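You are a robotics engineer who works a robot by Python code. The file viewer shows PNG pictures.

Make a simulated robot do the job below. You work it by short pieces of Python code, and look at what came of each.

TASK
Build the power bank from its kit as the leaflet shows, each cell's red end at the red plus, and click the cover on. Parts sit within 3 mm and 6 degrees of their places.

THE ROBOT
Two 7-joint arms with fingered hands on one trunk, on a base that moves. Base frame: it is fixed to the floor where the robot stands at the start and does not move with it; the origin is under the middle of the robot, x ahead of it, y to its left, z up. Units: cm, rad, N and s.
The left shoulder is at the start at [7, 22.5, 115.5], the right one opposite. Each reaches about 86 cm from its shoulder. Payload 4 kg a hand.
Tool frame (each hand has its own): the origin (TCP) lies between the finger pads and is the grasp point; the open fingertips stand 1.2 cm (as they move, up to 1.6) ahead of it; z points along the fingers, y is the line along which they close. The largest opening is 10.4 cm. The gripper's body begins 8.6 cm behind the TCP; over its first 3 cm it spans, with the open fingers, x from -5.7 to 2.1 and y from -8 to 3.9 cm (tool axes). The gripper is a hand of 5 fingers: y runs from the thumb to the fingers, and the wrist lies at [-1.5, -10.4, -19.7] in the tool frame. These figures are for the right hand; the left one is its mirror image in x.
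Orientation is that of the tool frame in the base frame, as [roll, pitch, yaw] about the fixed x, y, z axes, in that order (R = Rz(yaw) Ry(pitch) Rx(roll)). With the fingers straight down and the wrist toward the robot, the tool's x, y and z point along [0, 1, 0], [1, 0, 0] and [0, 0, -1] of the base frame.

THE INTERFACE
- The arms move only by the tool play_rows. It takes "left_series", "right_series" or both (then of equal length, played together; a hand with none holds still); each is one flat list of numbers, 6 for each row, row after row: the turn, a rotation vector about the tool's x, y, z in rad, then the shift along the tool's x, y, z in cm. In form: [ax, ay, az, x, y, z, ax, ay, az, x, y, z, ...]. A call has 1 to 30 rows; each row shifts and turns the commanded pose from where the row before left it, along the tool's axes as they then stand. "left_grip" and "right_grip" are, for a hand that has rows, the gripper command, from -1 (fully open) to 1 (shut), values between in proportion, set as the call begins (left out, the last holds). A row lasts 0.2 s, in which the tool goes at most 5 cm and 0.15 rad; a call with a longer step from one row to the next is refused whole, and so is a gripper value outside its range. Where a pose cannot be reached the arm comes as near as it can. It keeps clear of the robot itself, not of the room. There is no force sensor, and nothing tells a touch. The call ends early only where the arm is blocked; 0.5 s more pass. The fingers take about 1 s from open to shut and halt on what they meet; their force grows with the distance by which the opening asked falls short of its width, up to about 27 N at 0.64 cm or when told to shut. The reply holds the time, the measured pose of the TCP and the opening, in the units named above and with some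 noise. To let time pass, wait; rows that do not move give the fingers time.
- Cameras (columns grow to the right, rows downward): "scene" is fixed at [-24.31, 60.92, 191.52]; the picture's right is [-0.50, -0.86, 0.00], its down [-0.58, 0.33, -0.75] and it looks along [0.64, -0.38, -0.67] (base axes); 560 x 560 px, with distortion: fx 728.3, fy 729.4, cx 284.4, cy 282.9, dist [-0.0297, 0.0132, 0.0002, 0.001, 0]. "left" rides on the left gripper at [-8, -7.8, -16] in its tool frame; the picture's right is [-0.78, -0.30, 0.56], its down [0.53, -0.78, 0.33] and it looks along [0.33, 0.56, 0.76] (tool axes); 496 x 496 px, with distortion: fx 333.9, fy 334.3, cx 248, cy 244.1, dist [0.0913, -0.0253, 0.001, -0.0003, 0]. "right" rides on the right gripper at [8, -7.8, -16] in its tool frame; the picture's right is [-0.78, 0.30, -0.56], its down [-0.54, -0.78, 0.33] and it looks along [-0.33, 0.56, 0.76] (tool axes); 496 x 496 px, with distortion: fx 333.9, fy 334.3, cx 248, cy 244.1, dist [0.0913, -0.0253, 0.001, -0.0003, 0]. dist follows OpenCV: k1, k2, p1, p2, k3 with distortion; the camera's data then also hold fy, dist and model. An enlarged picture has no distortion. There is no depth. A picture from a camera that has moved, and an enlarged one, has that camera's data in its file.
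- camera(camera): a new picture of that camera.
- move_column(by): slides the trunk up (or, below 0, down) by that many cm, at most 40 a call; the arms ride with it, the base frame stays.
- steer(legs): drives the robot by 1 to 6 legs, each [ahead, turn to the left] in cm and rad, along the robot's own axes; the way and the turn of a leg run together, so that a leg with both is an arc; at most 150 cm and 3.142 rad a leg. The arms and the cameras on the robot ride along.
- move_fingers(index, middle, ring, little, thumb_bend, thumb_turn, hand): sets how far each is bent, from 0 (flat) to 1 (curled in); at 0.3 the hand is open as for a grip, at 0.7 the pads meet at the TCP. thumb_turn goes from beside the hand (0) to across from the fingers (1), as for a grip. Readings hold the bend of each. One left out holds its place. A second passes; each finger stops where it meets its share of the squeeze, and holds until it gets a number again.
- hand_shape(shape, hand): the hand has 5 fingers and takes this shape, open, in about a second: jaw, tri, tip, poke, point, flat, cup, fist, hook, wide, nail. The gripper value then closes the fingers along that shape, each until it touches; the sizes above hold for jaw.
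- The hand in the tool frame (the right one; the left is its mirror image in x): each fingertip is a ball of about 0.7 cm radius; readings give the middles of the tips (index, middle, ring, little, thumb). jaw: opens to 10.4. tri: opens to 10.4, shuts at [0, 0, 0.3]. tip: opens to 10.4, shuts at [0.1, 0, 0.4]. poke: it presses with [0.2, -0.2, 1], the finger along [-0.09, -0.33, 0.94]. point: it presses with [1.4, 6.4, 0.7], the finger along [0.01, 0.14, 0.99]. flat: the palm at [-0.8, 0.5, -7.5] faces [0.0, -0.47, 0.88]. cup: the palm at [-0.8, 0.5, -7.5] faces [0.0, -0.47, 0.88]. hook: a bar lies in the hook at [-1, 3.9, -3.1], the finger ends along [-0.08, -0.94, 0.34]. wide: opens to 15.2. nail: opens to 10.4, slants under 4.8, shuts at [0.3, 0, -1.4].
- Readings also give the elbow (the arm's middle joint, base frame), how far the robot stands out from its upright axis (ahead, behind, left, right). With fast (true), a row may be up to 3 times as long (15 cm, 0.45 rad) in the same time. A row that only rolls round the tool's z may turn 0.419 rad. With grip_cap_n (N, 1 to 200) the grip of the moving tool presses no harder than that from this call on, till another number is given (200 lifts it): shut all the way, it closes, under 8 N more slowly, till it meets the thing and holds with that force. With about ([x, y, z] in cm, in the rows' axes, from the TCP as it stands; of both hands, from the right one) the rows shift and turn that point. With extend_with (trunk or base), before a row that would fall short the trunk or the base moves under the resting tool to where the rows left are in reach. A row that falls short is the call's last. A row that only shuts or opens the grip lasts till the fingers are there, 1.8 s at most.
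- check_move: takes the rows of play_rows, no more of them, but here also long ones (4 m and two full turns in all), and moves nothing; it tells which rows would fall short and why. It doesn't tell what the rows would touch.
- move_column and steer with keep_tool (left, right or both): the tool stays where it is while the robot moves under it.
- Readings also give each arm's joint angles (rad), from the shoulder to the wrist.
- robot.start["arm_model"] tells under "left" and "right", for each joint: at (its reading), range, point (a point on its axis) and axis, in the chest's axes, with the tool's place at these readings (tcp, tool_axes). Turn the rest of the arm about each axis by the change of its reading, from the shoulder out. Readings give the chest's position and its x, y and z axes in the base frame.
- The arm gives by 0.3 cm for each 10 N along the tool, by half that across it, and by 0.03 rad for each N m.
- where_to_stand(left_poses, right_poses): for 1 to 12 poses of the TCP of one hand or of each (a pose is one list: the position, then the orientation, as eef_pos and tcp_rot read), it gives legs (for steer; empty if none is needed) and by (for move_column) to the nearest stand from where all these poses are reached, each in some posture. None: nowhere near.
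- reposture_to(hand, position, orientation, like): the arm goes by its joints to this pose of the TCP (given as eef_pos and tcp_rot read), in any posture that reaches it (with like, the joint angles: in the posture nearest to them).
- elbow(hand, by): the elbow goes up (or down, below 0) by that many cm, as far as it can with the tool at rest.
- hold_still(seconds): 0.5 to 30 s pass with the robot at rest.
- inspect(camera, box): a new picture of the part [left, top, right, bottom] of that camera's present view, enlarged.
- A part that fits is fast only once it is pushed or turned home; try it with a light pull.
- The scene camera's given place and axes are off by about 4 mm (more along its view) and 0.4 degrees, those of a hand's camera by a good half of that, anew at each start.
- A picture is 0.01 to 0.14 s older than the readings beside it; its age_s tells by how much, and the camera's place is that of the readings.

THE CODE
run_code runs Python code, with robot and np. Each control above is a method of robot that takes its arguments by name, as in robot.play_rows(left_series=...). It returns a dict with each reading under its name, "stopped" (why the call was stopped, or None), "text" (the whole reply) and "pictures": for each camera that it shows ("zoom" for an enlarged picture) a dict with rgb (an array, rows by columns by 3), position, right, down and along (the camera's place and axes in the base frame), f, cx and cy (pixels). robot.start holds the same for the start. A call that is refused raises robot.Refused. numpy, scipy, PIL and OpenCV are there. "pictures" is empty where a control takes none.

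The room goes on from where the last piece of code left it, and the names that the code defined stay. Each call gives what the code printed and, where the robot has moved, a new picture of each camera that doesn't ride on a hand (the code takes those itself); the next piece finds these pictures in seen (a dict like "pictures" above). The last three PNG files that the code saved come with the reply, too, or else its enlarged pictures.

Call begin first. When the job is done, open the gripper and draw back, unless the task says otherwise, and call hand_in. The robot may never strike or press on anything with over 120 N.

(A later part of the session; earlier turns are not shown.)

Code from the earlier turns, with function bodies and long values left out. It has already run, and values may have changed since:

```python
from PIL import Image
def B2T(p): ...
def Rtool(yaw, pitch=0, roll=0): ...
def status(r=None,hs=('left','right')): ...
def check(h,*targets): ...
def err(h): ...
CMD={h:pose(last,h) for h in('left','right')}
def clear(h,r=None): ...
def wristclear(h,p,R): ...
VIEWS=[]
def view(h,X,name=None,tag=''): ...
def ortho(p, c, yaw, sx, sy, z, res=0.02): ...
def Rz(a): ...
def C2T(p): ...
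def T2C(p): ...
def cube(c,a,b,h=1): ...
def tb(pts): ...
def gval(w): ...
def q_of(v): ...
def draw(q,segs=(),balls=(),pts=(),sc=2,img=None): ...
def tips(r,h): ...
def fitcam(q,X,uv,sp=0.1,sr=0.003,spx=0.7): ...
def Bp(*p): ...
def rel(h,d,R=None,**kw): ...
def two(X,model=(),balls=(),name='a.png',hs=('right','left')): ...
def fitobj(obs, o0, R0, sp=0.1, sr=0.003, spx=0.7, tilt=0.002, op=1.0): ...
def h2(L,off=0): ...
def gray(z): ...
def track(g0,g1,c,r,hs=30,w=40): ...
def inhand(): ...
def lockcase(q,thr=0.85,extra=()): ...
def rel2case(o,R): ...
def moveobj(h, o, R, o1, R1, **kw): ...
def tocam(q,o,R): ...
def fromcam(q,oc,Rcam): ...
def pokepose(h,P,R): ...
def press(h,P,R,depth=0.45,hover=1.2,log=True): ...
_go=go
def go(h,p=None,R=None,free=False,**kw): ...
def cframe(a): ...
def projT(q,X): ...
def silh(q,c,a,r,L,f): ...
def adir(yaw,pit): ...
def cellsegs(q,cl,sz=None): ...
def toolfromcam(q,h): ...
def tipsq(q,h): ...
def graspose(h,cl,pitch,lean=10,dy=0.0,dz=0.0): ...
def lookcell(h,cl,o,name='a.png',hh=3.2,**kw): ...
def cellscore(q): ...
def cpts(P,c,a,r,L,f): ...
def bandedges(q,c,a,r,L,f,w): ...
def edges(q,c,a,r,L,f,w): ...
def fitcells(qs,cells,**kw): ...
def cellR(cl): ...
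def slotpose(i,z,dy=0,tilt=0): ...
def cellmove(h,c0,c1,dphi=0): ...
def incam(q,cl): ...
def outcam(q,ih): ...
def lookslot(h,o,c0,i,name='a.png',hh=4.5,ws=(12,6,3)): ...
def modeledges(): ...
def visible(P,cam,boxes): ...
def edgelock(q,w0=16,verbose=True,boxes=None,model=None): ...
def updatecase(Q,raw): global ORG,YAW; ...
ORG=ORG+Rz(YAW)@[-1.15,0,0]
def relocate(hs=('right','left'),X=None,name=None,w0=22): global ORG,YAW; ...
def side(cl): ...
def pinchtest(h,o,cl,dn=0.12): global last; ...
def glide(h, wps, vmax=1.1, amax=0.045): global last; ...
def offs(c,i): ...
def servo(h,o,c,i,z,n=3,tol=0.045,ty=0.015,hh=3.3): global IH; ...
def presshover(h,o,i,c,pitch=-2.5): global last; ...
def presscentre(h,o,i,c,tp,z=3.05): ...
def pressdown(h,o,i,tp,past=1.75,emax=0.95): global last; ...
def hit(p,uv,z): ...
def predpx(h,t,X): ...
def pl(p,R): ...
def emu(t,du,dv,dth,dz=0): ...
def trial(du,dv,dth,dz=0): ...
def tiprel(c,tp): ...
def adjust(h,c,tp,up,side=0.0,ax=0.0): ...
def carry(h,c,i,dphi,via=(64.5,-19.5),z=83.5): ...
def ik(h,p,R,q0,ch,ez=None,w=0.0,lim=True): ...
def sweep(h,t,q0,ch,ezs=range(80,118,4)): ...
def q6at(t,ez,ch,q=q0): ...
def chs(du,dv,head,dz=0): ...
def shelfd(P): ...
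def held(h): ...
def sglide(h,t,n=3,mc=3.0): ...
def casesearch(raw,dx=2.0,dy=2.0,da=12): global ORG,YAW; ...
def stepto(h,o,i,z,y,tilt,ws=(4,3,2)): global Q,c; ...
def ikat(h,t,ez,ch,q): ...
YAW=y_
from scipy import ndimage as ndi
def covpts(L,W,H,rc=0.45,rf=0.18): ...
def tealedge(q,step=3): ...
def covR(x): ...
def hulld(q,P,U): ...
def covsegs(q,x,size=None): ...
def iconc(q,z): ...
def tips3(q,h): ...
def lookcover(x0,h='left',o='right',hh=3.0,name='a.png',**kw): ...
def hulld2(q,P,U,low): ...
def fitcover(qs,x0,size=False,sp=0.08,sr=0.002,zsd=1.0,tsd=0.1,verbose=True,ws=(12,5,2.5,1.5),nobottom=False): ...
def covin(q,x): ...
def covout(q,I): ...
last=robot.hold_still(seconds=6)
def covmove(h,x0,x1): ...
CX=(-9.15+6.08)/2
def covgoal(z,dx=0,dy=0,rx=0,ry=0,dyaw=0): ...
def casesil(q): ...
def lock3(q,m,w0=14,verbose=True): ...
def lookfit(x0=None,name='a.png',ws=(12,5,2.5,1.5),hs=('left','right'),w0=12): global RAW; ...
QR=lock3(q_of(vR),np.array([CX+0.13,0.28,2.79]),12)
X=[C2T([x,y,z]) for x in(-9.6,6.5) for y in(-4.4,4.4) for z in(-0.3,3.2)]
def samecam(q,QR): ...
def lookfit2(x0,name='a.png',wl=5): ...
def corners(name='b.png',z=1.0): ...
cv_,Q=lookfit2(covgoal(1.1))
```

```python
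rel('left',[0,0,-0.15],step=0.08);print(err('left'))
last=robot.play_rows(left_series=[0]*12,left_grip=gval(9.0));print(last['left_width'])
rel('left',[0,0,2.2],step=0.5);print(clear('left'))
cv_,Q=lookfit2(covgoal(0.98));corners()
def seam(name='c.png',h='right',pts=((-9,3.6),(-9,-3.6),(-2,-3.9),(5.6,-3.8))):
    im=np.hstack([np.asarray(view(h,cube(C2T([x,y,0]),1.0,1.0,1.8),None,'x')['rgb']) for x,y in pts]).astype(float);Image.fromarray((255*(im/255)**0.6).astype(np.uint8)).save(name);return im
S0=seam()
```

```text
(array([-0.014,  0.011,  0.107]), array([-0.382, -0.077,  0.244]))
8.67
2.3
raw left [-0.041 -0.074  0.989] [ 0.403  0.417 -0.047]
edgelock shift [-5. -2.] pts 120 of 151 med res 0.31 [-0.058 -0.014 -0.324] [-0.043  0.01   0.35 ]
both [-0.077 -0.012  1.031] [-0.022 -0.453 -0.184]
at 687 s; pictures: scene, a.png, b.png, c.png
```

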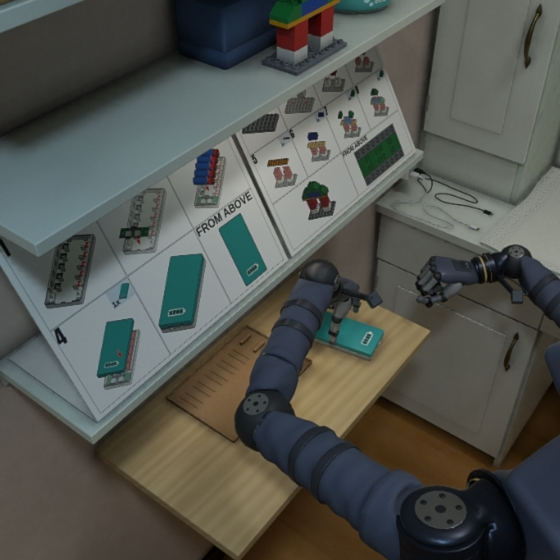

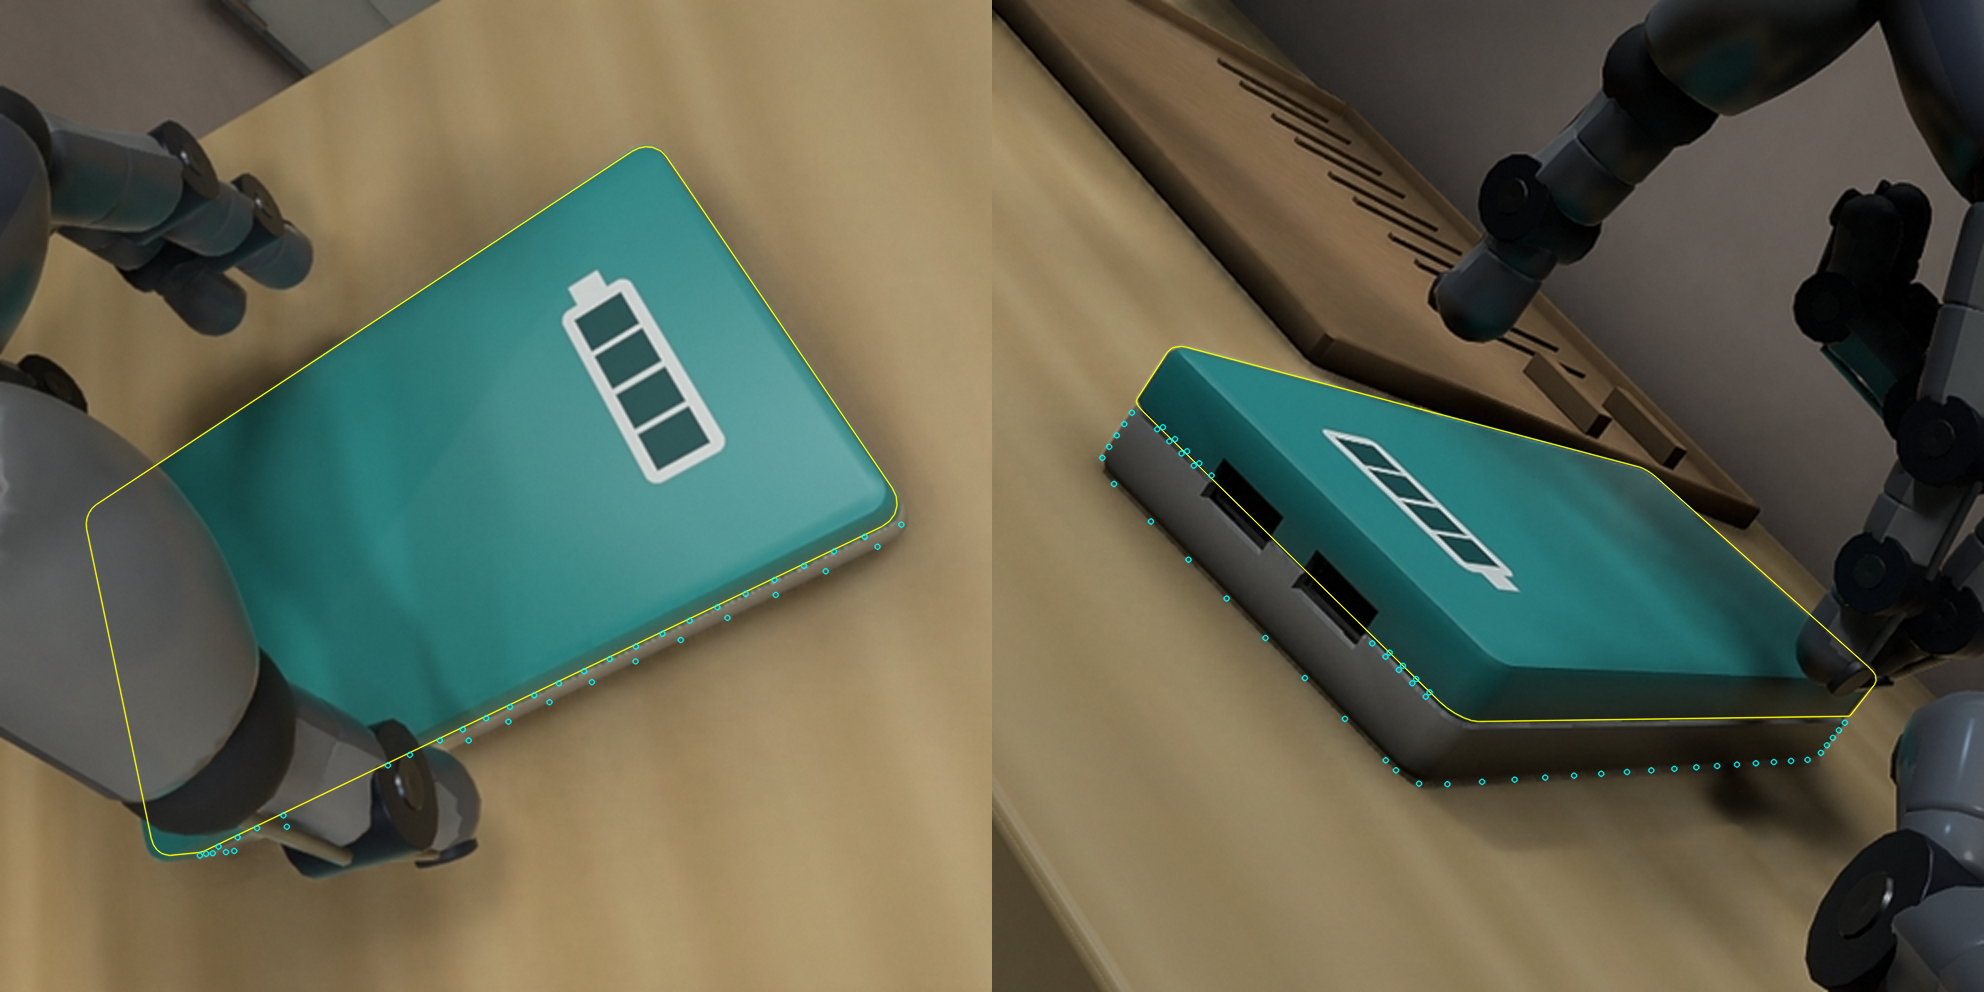

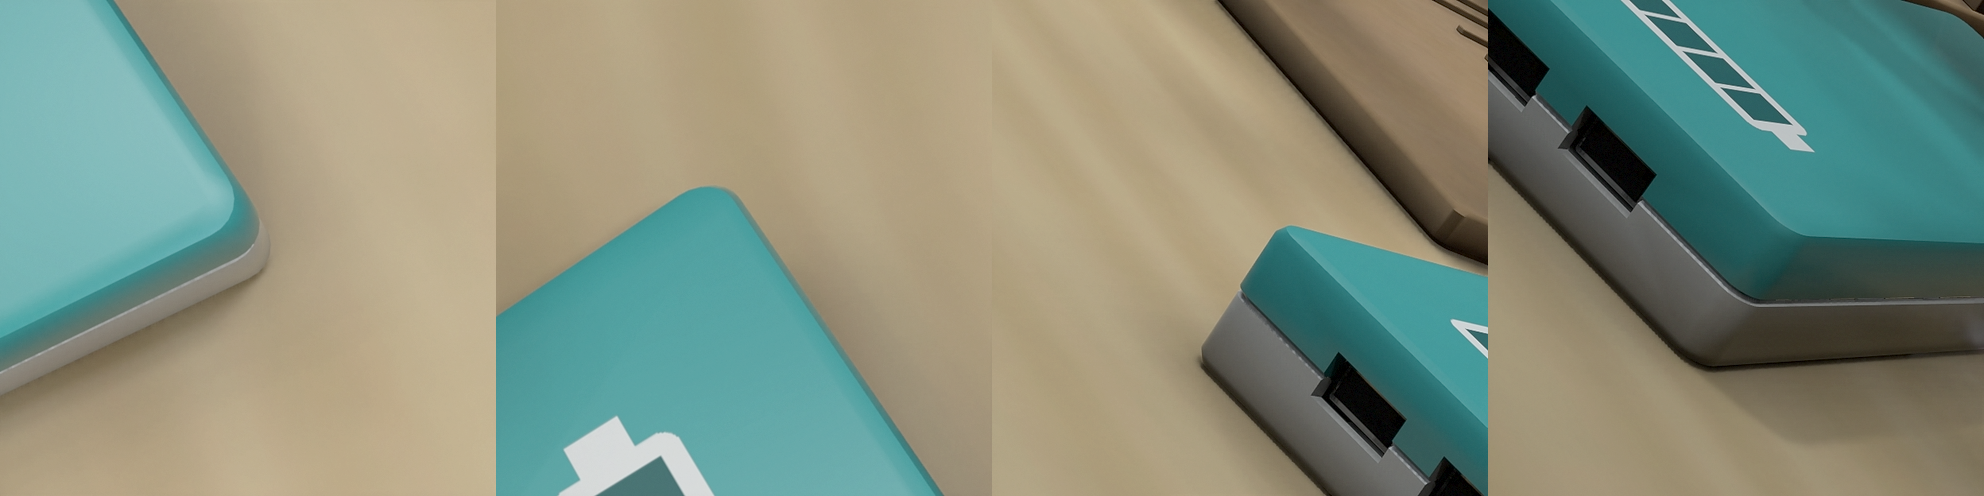

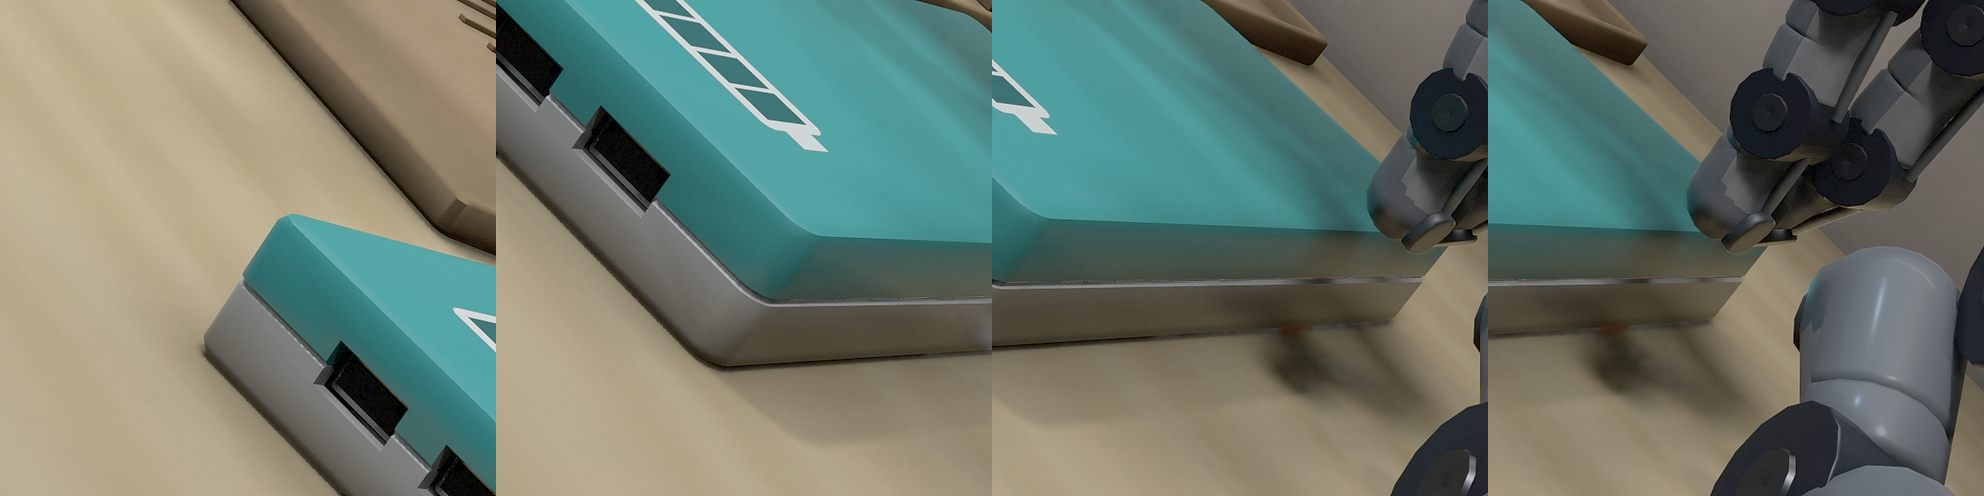

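```python
last=robot.play_rows(left_series=[0]*6,left_grip=gval(2.0),grip_cap_n=200)
last=robot.play_rows(left_series=[0]*12,left_grip=gval(0.5));print(last['left_width'],last['left_fingertips'])
go('left',C2T([CX,0.15,3.6]),Rtool(np.degrees(YAW)-90,-2,0),step=0.4,free=True)
def iconz():
    # height of the cover from the icon's place in the resting right camera, against the case's foot
    q=samecam(view('right',X,None,'x'),QR);im,back=ortho(q,C2T([CX-5.2,0,0])[:2],YAW,4,6,ORG[2]+2.08,0.01);im=im.astype(float);m=(im[...,0]>0.75*im[...,1])&(im[...,0]>100)
    lab,n=ndi.label(m[60:-60,40:-40]);sz=np.bincount(lab.ravel());sz[0]=0;mm=ndi.binary_fill_holes(lab==sz.argmax());r,c_=np.nonzero(mm);return T2C(back(c_.mean()+40,r.mean()+60))[:2]
i0=iconz();print(i0,err('left'))
def pressstep(d):
    _go('left',B2T(CMD['left'][0])+[0,0,-d]);e,a=err('left');print('cmd z %.2f'%T2C(B2T(CMD['left'][0]))[2],e,a,last['left_width'],'icon',iconz()-i0,last['stopped']);return e
crops=[]
for k in range(7):
    e=pressstep(0.25)
    if k in(1,3,5,6): crops.append(np.asarray(view('right',cube(C2T([-9,-3.0,0]),1.0,1.0,1.8),None,'x')['rgb']))
    if e[2]>1.05 or last['stopped']: break
Image.fromarray((255*(np.hstack(crops)/255.)**0.6).astype(np.uint8)).save('a.png')
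```

```text
0.52 [[-0.76, 1.02, 0.38], [0.93, 0.94, 0.48], [2.56, -0.68, -5.59], [3.75, -0.86, -6.17], [-0.01, -1.05, 0.26]]
[-6.744  0.139] (array([0.137, 0.043, 0.057]), array([-0.26 ,  0.243, -0.066]))
cmd z 3.35 [ 0.054 -0.052  0.097] [-0.26   0.243 -0.009] 0.53 icon [0.019 0.022] None
cmd z 3.10 [0.061 0.096 0.257] [-0.26   0.243 -0.009] 0.53 icon [0.009 0.009] None
cmd z 2.85 [0.035 0.162 0.487] [-0.362  0.166  0.048] 0.54 icon [ 0.006 -0.078] None
cmd z 2.60 [0.068 0.061 0.667] [-0.464  0.088 -0.009] 0.67 icon [-0.012 -0.123] None
cmd z 2.35 [ 0.147 -0.037  0.957] [-0.542  0.191 -0.066] 0.52 icon [-0.122 -0.251] None
cmd z 2.10 [-0.002  0.101  1.227] [-0.7    0.102  0.106] 0.54 icon [-0.172 -0.314] None
at 695 s; pictures: scene, a.png
```

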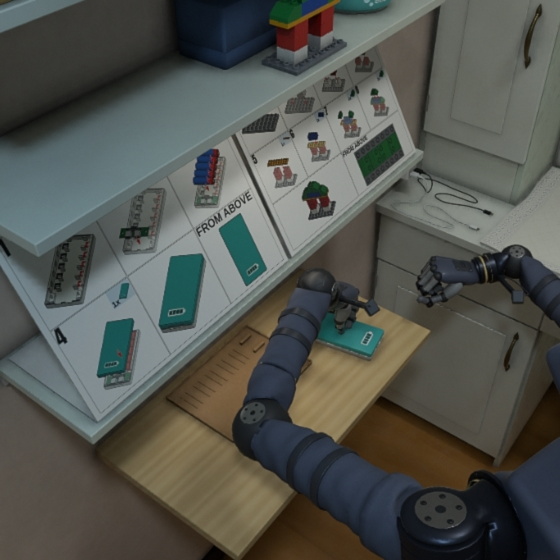

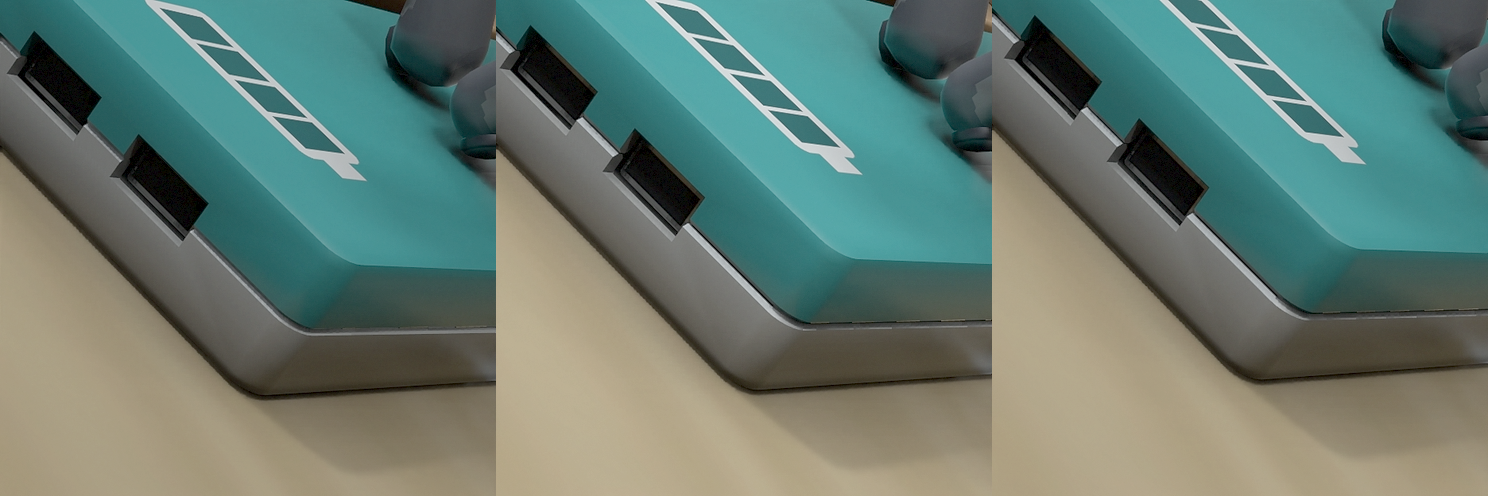

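```python
_go('left',B2T(CMD['left'][0])+[0,0,1.3],step=0.3);go('left',C2T([CX,0.15,4.2]),step=0.4,free=True)
print('icon',iconz()-i0)
S1=seam('b.png');Image.fromarray((255*(np.vstack([S0,S1])/255)**0.6).astype(np.uint8)).save('b.png')
cv_,Q=lookfit2(covgoal(0.95))
```

```text
icon [0.061 0.002]
raw left [-0.123 -0.073  1.01 ] [0.28  0.041 0.031]
edgelock shift [-2. -2.] pts 132 of 152 med res 0.28 [-0.034 -0.077 -0.371] [-0.03   0.034  0.268]
both [-0.251 -0.     1.067] [ 0.106 -1.214 -0.082]
at 697 s; pictures: scene, b.png, a.png
```

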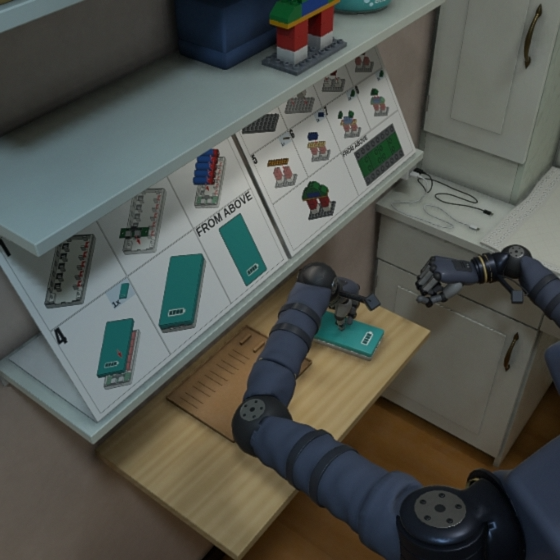

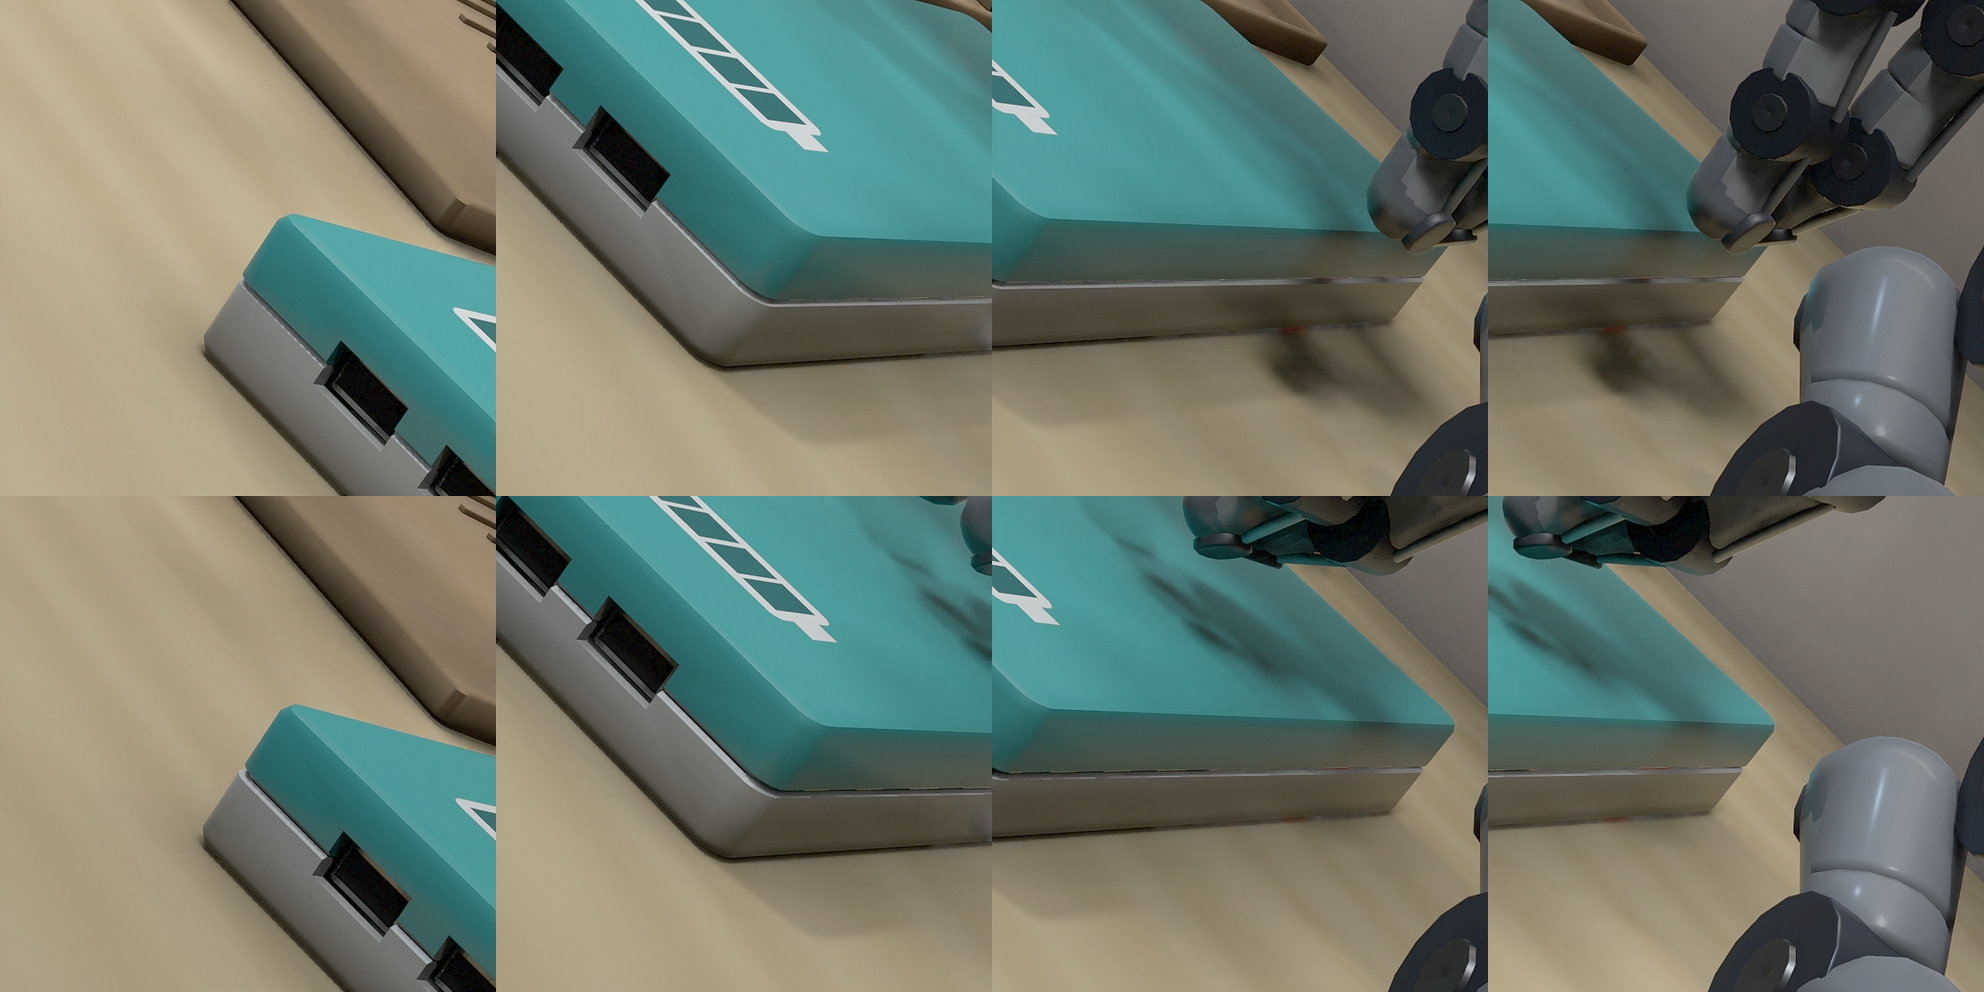

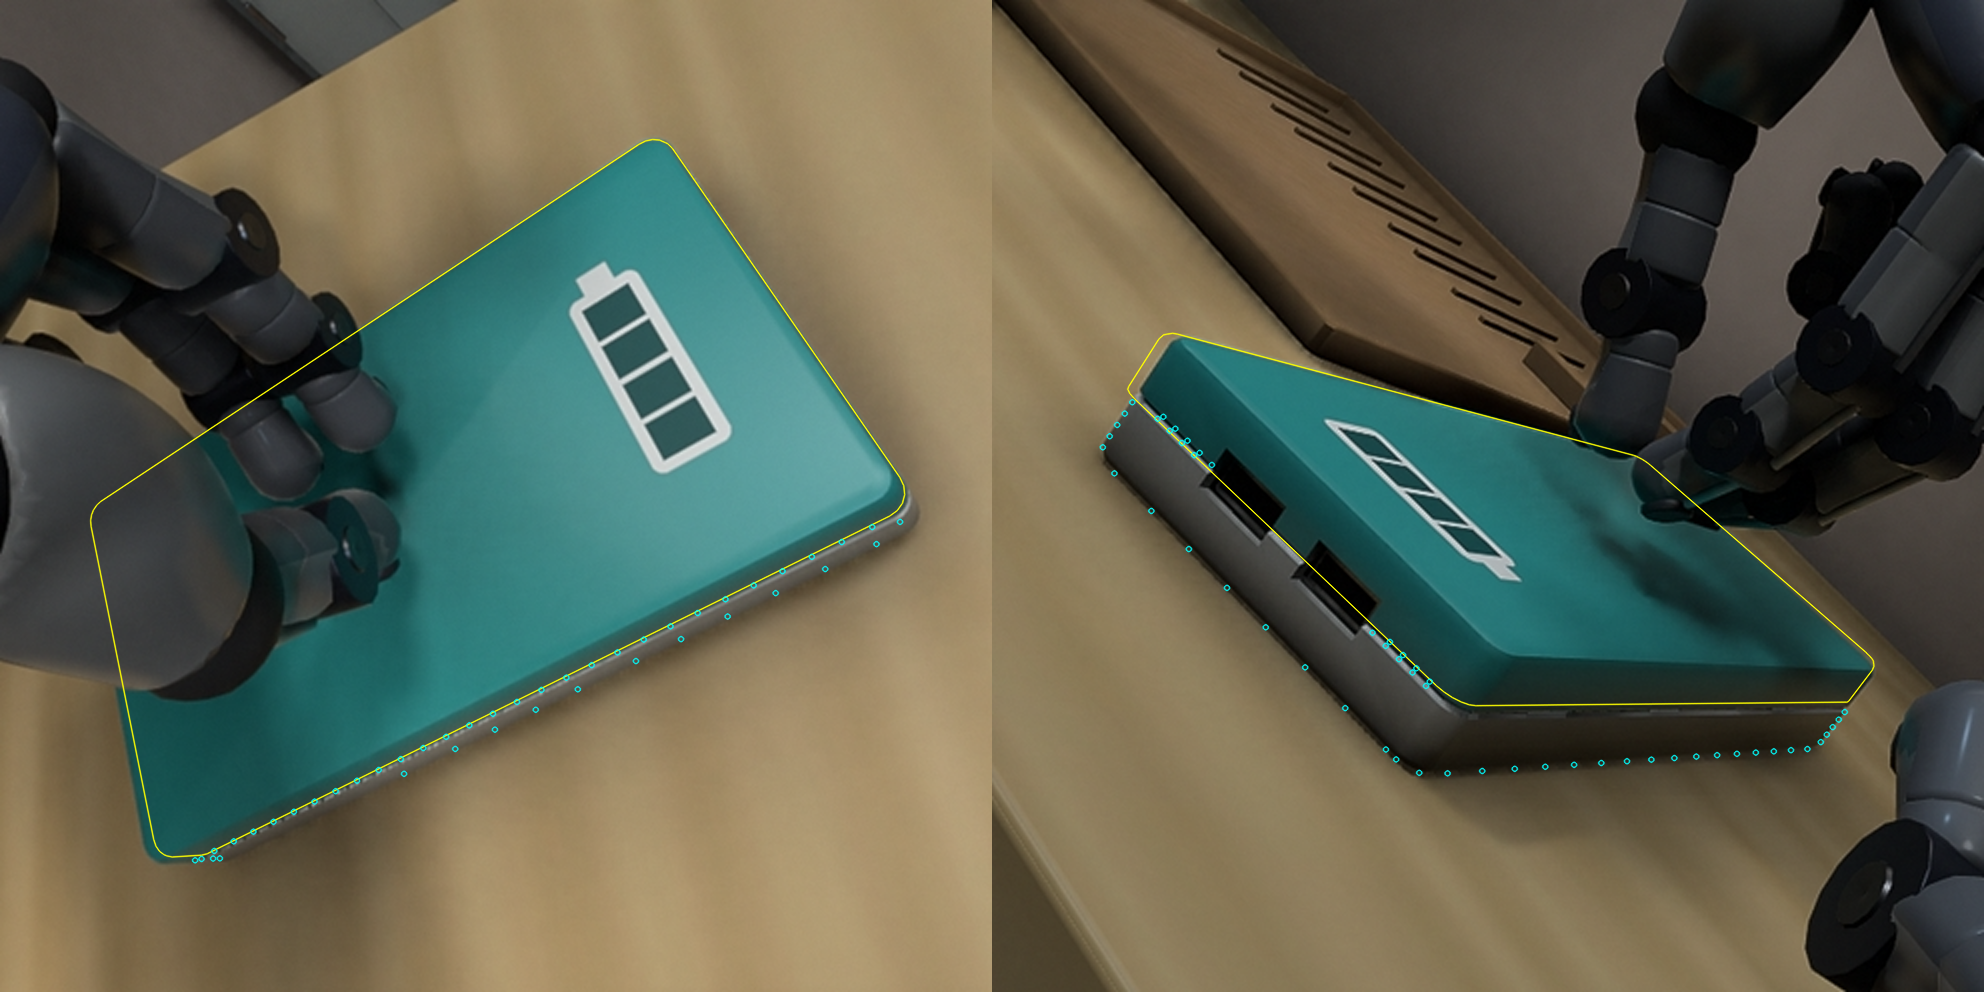

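```python
last=robot.play_rows(left_series=[0]*12,left_grip=gval(8.7));print(last['left_width'])
go('left',C2T([-0.6,0.0,3.3]),Rtool(np.degrees(YAW)-90,-0.5,0),step=0.4,free=True)
cv_,tr,Q=lookcover(covgoal(0.97),zsd=0.1,tsd=0.003,hh=2.5)
rel('left',Rz(YAW)@np.array([0,-(tr[2][1]+(tr[0][1]+tr[1][1])/2)/2+0.1,0.62-np.mean([t[2] for t in tr])]),step=0.3)
cv_,tr,Q=lookcover(cv_,zsd=0.1,tsd=0.003,hh=2.2)
```

```text
8.99
cover [ 57.075 -28.015  81.191] [10.829  0.009 -0.038] size [15.22  7.8   1.08] inl [(222, 331, 0.12), (145, 257, 0.18)]
tips in cover (index,middle,thumb) [array([ 0.144, -4.988,  1.947]), array([ 1.995, -4.804,  2.094]), array([1.09 , 5.439, 1.905])]
cover [ 57.074 -28.112  81.177] [10.909  0.031 -0.033] size [15.22  7.8   1.08] inl [(234, 379, 0.12), (145, 261, 0.14)]
tips in cover (index,middle,thumb) [array([ 0.054, -5.229,  0.718]), array([ 1.905, -5.047,  0.864]), array([1.012, 5.196, 0.667])]
at 701 s; pictures: scene, a.png
```

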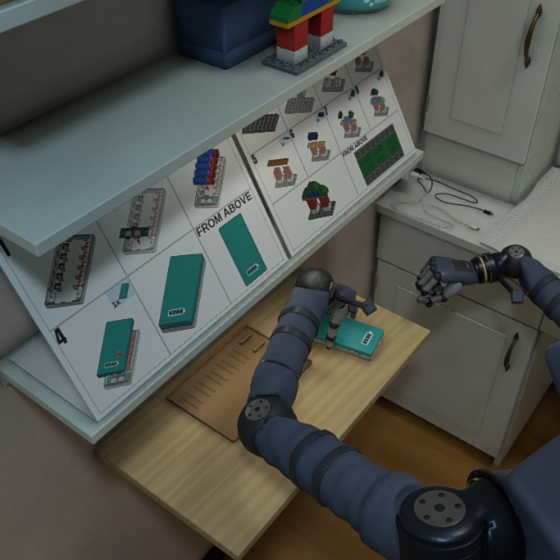

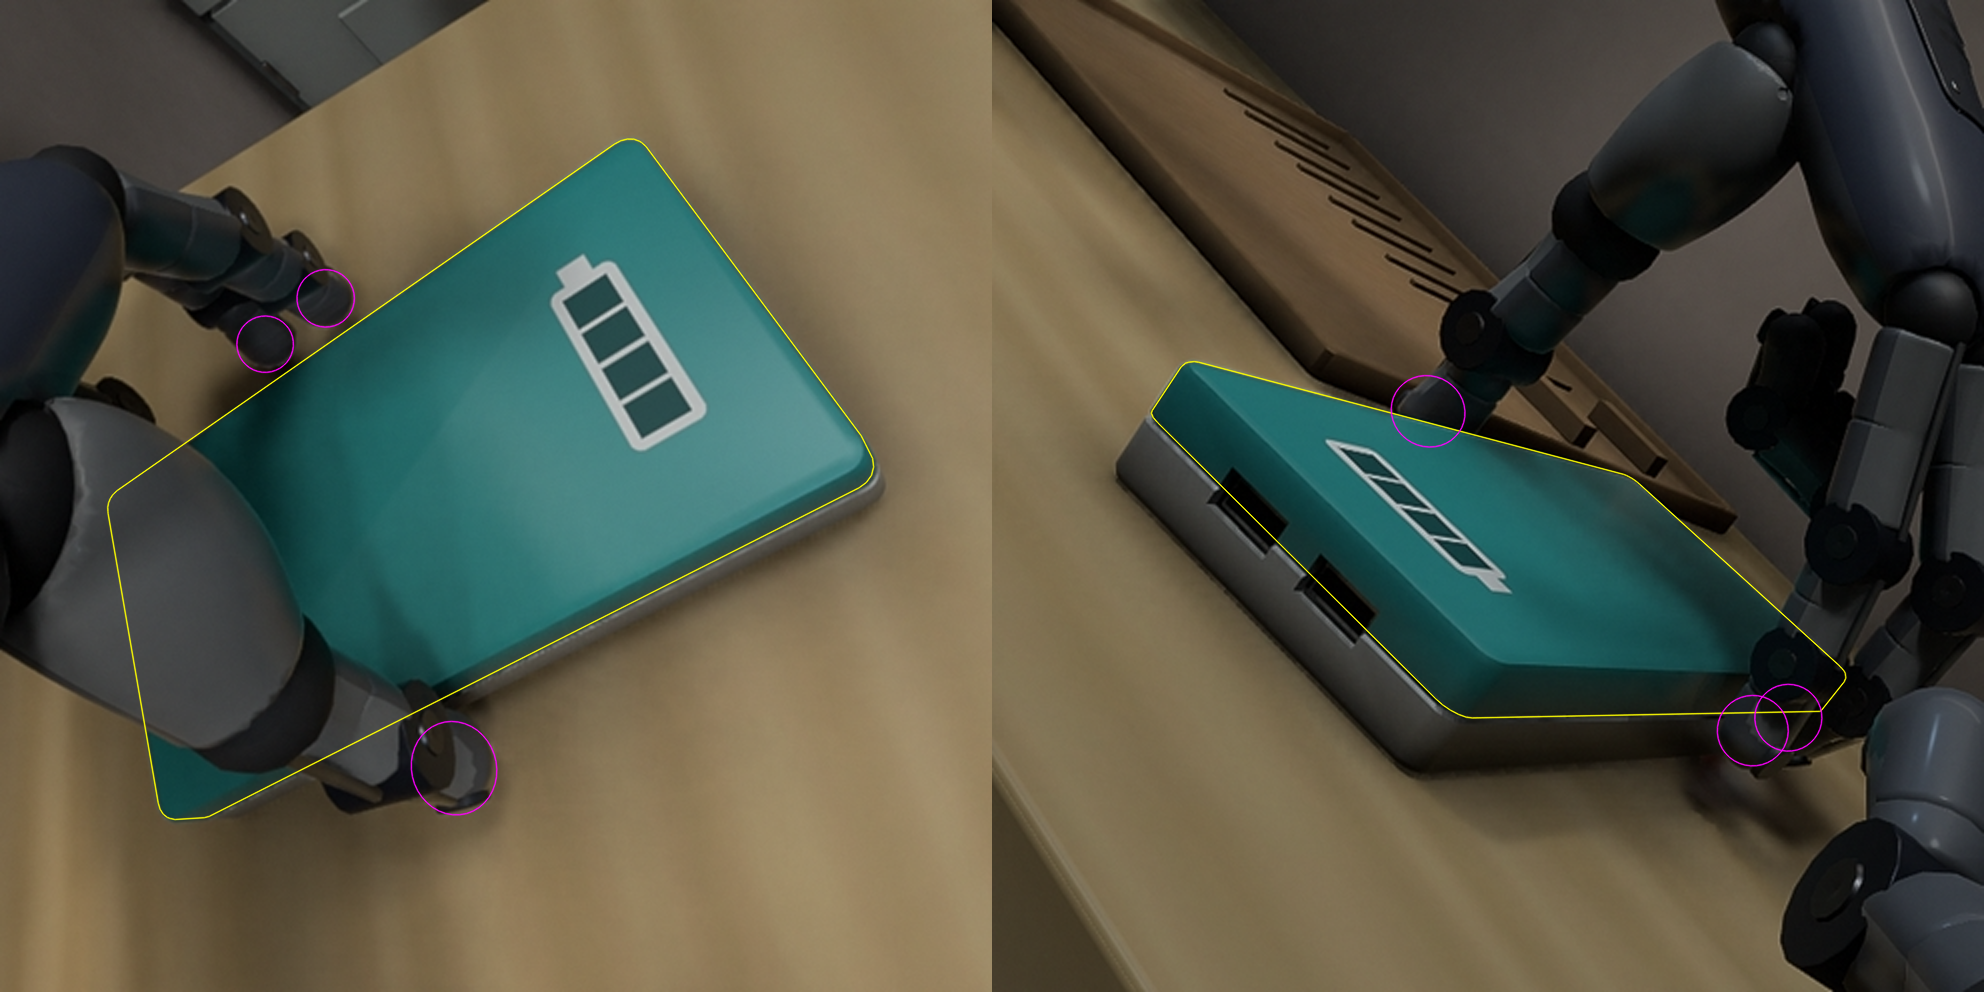

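```python
rel('left',[0,0,-0.15],step=0.1)
last=robot.play_rows(left_series=[0]*6,left_grip=1,grip_cap_n=7)
last=robot.play_rows(left_series=[0]*12);print(last['left_width'],err('left'))
Sa=seam('b.png',pts=((-9,3.6),(-9,-3.6),(-5,-3.9)))
rel('left',[0,0,0.4],step=0.1);print(last['left_width'],err('left'))
Sb=seam('b.png',pts=((-9,3.6),(-9,-3.6),(-5,-3.9)))
Image.fromarray((255*(np.vstack([Sa,Sb])/255)**0.6).astype(np.uint8)).save('b.png')
```

```text
7.85 (array([ 0.118, -0.007,  0.129]), array([-0.151, -0.086,  0.048]))
7.73 (array([ 0.086, -0.005, -0.121]), array([-0.151, -0.086,  0.048]))
at 705 s; pictures: scene, b.png
```

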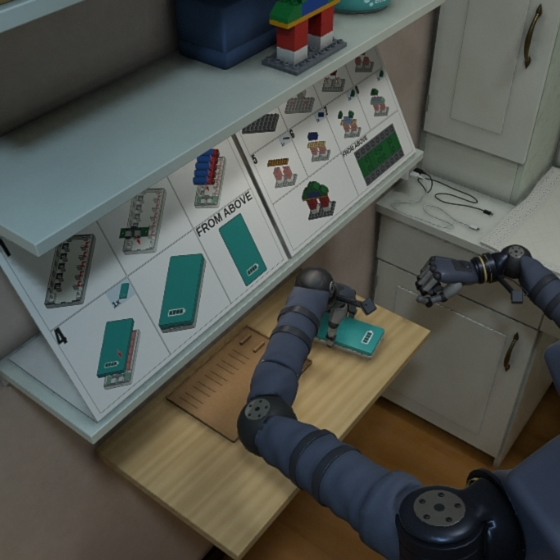

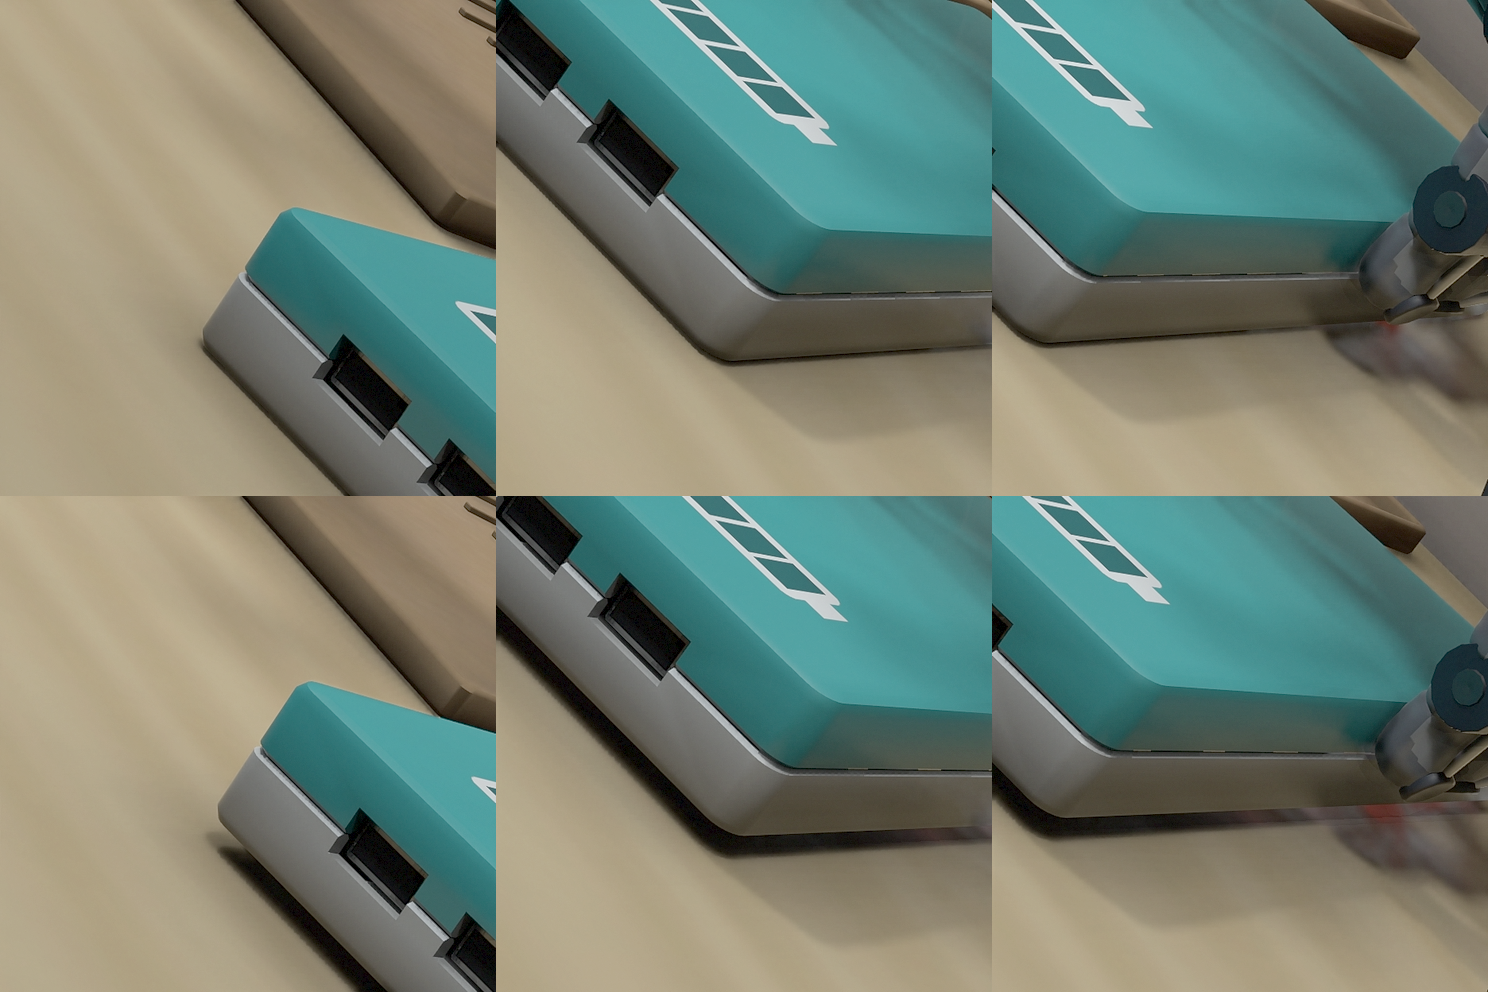

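```python
rel('left',[0,0,-0.45],step=0.08);print(err('left'))
last=robot.play_rows(left_series=[0]*12,left_grip=gval(9.3));print(last['left_width'])
rel('left',[0,0,2.2],step=0.5);print(clear('left'))
t=(np.array([50,-14,87.]),Rtool(-50,-20,0));print(check('left',t).split('\n')[0],wristclear('left',*t))
sglide('left',t,2,mc=2);status()
cv_,tr,Q=lookcover(covgoal(0.92),zsd=0.3,tsd=0.02,hh=2.2);print(T2C(cv_[:3])-[CX,0,0])
S2=seam('b.png')
```

```text
(array([ 0.055, -0.002,  0.099]), array([-0.253, -0.164,  0.048]))
9.45
2.5
every row is in reach (array([ 40.536,  -0.388, 101.955]), 12.725569808654633)
glide left 9.41 clear 5.1 elbow [45.697 22.693 99.48 ] [-0.018 -0.085  0.135] [0.143 0.007 0.161]
glide left 9.41 clear 12.2 elbow [43.141 30.212 97.65 ] [ 0.116 -0.189 -0.1  ] [0.116 0.172 0.039]
left tcp [ 50.116 -14.189  86.9  ] yaw -49.9 z [0.217, -0.26, -0.941] w 9.41 wrist [ 40.548  -0.523 102.054] elbow [43.148 30.148 97.878] q [1.038, 0.974, -1.147, 2.224, 0.538, -1.086, 0.99]
right tcp [ 48.322 -42.76   84.37 ] yaw 45.0 z [0.476, 0.469, -0.744] w 0.01 wrist [ 34.526 -58.502  92.126] elbow [  6.51  -45.173  90.649] q [0.942, 0.408, -0.576, 0.901, 2.019, -1.215, -1.396]
base [-3.54, -0.09, -0.152] chest [ -3.381   1.479 107.35 ] stopped None t 714.6
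cover [ 57.078 -28.023  81.266] [10.931 -0.042 -0.084] size [15.22  7.8   1.08] inl [(293, 371, 0.08), (158, 246, 0.16)]
tips in cover (index,middle,thumb) [array([-2.477, 10.241,  7.137]), array([-0.921, 11.044,  7.177]), array([-6.761, 19.443,  3.636])]
[-0.014 -0.072  0.973]
at 715 s; pictures: scene, a.png, b.png
```

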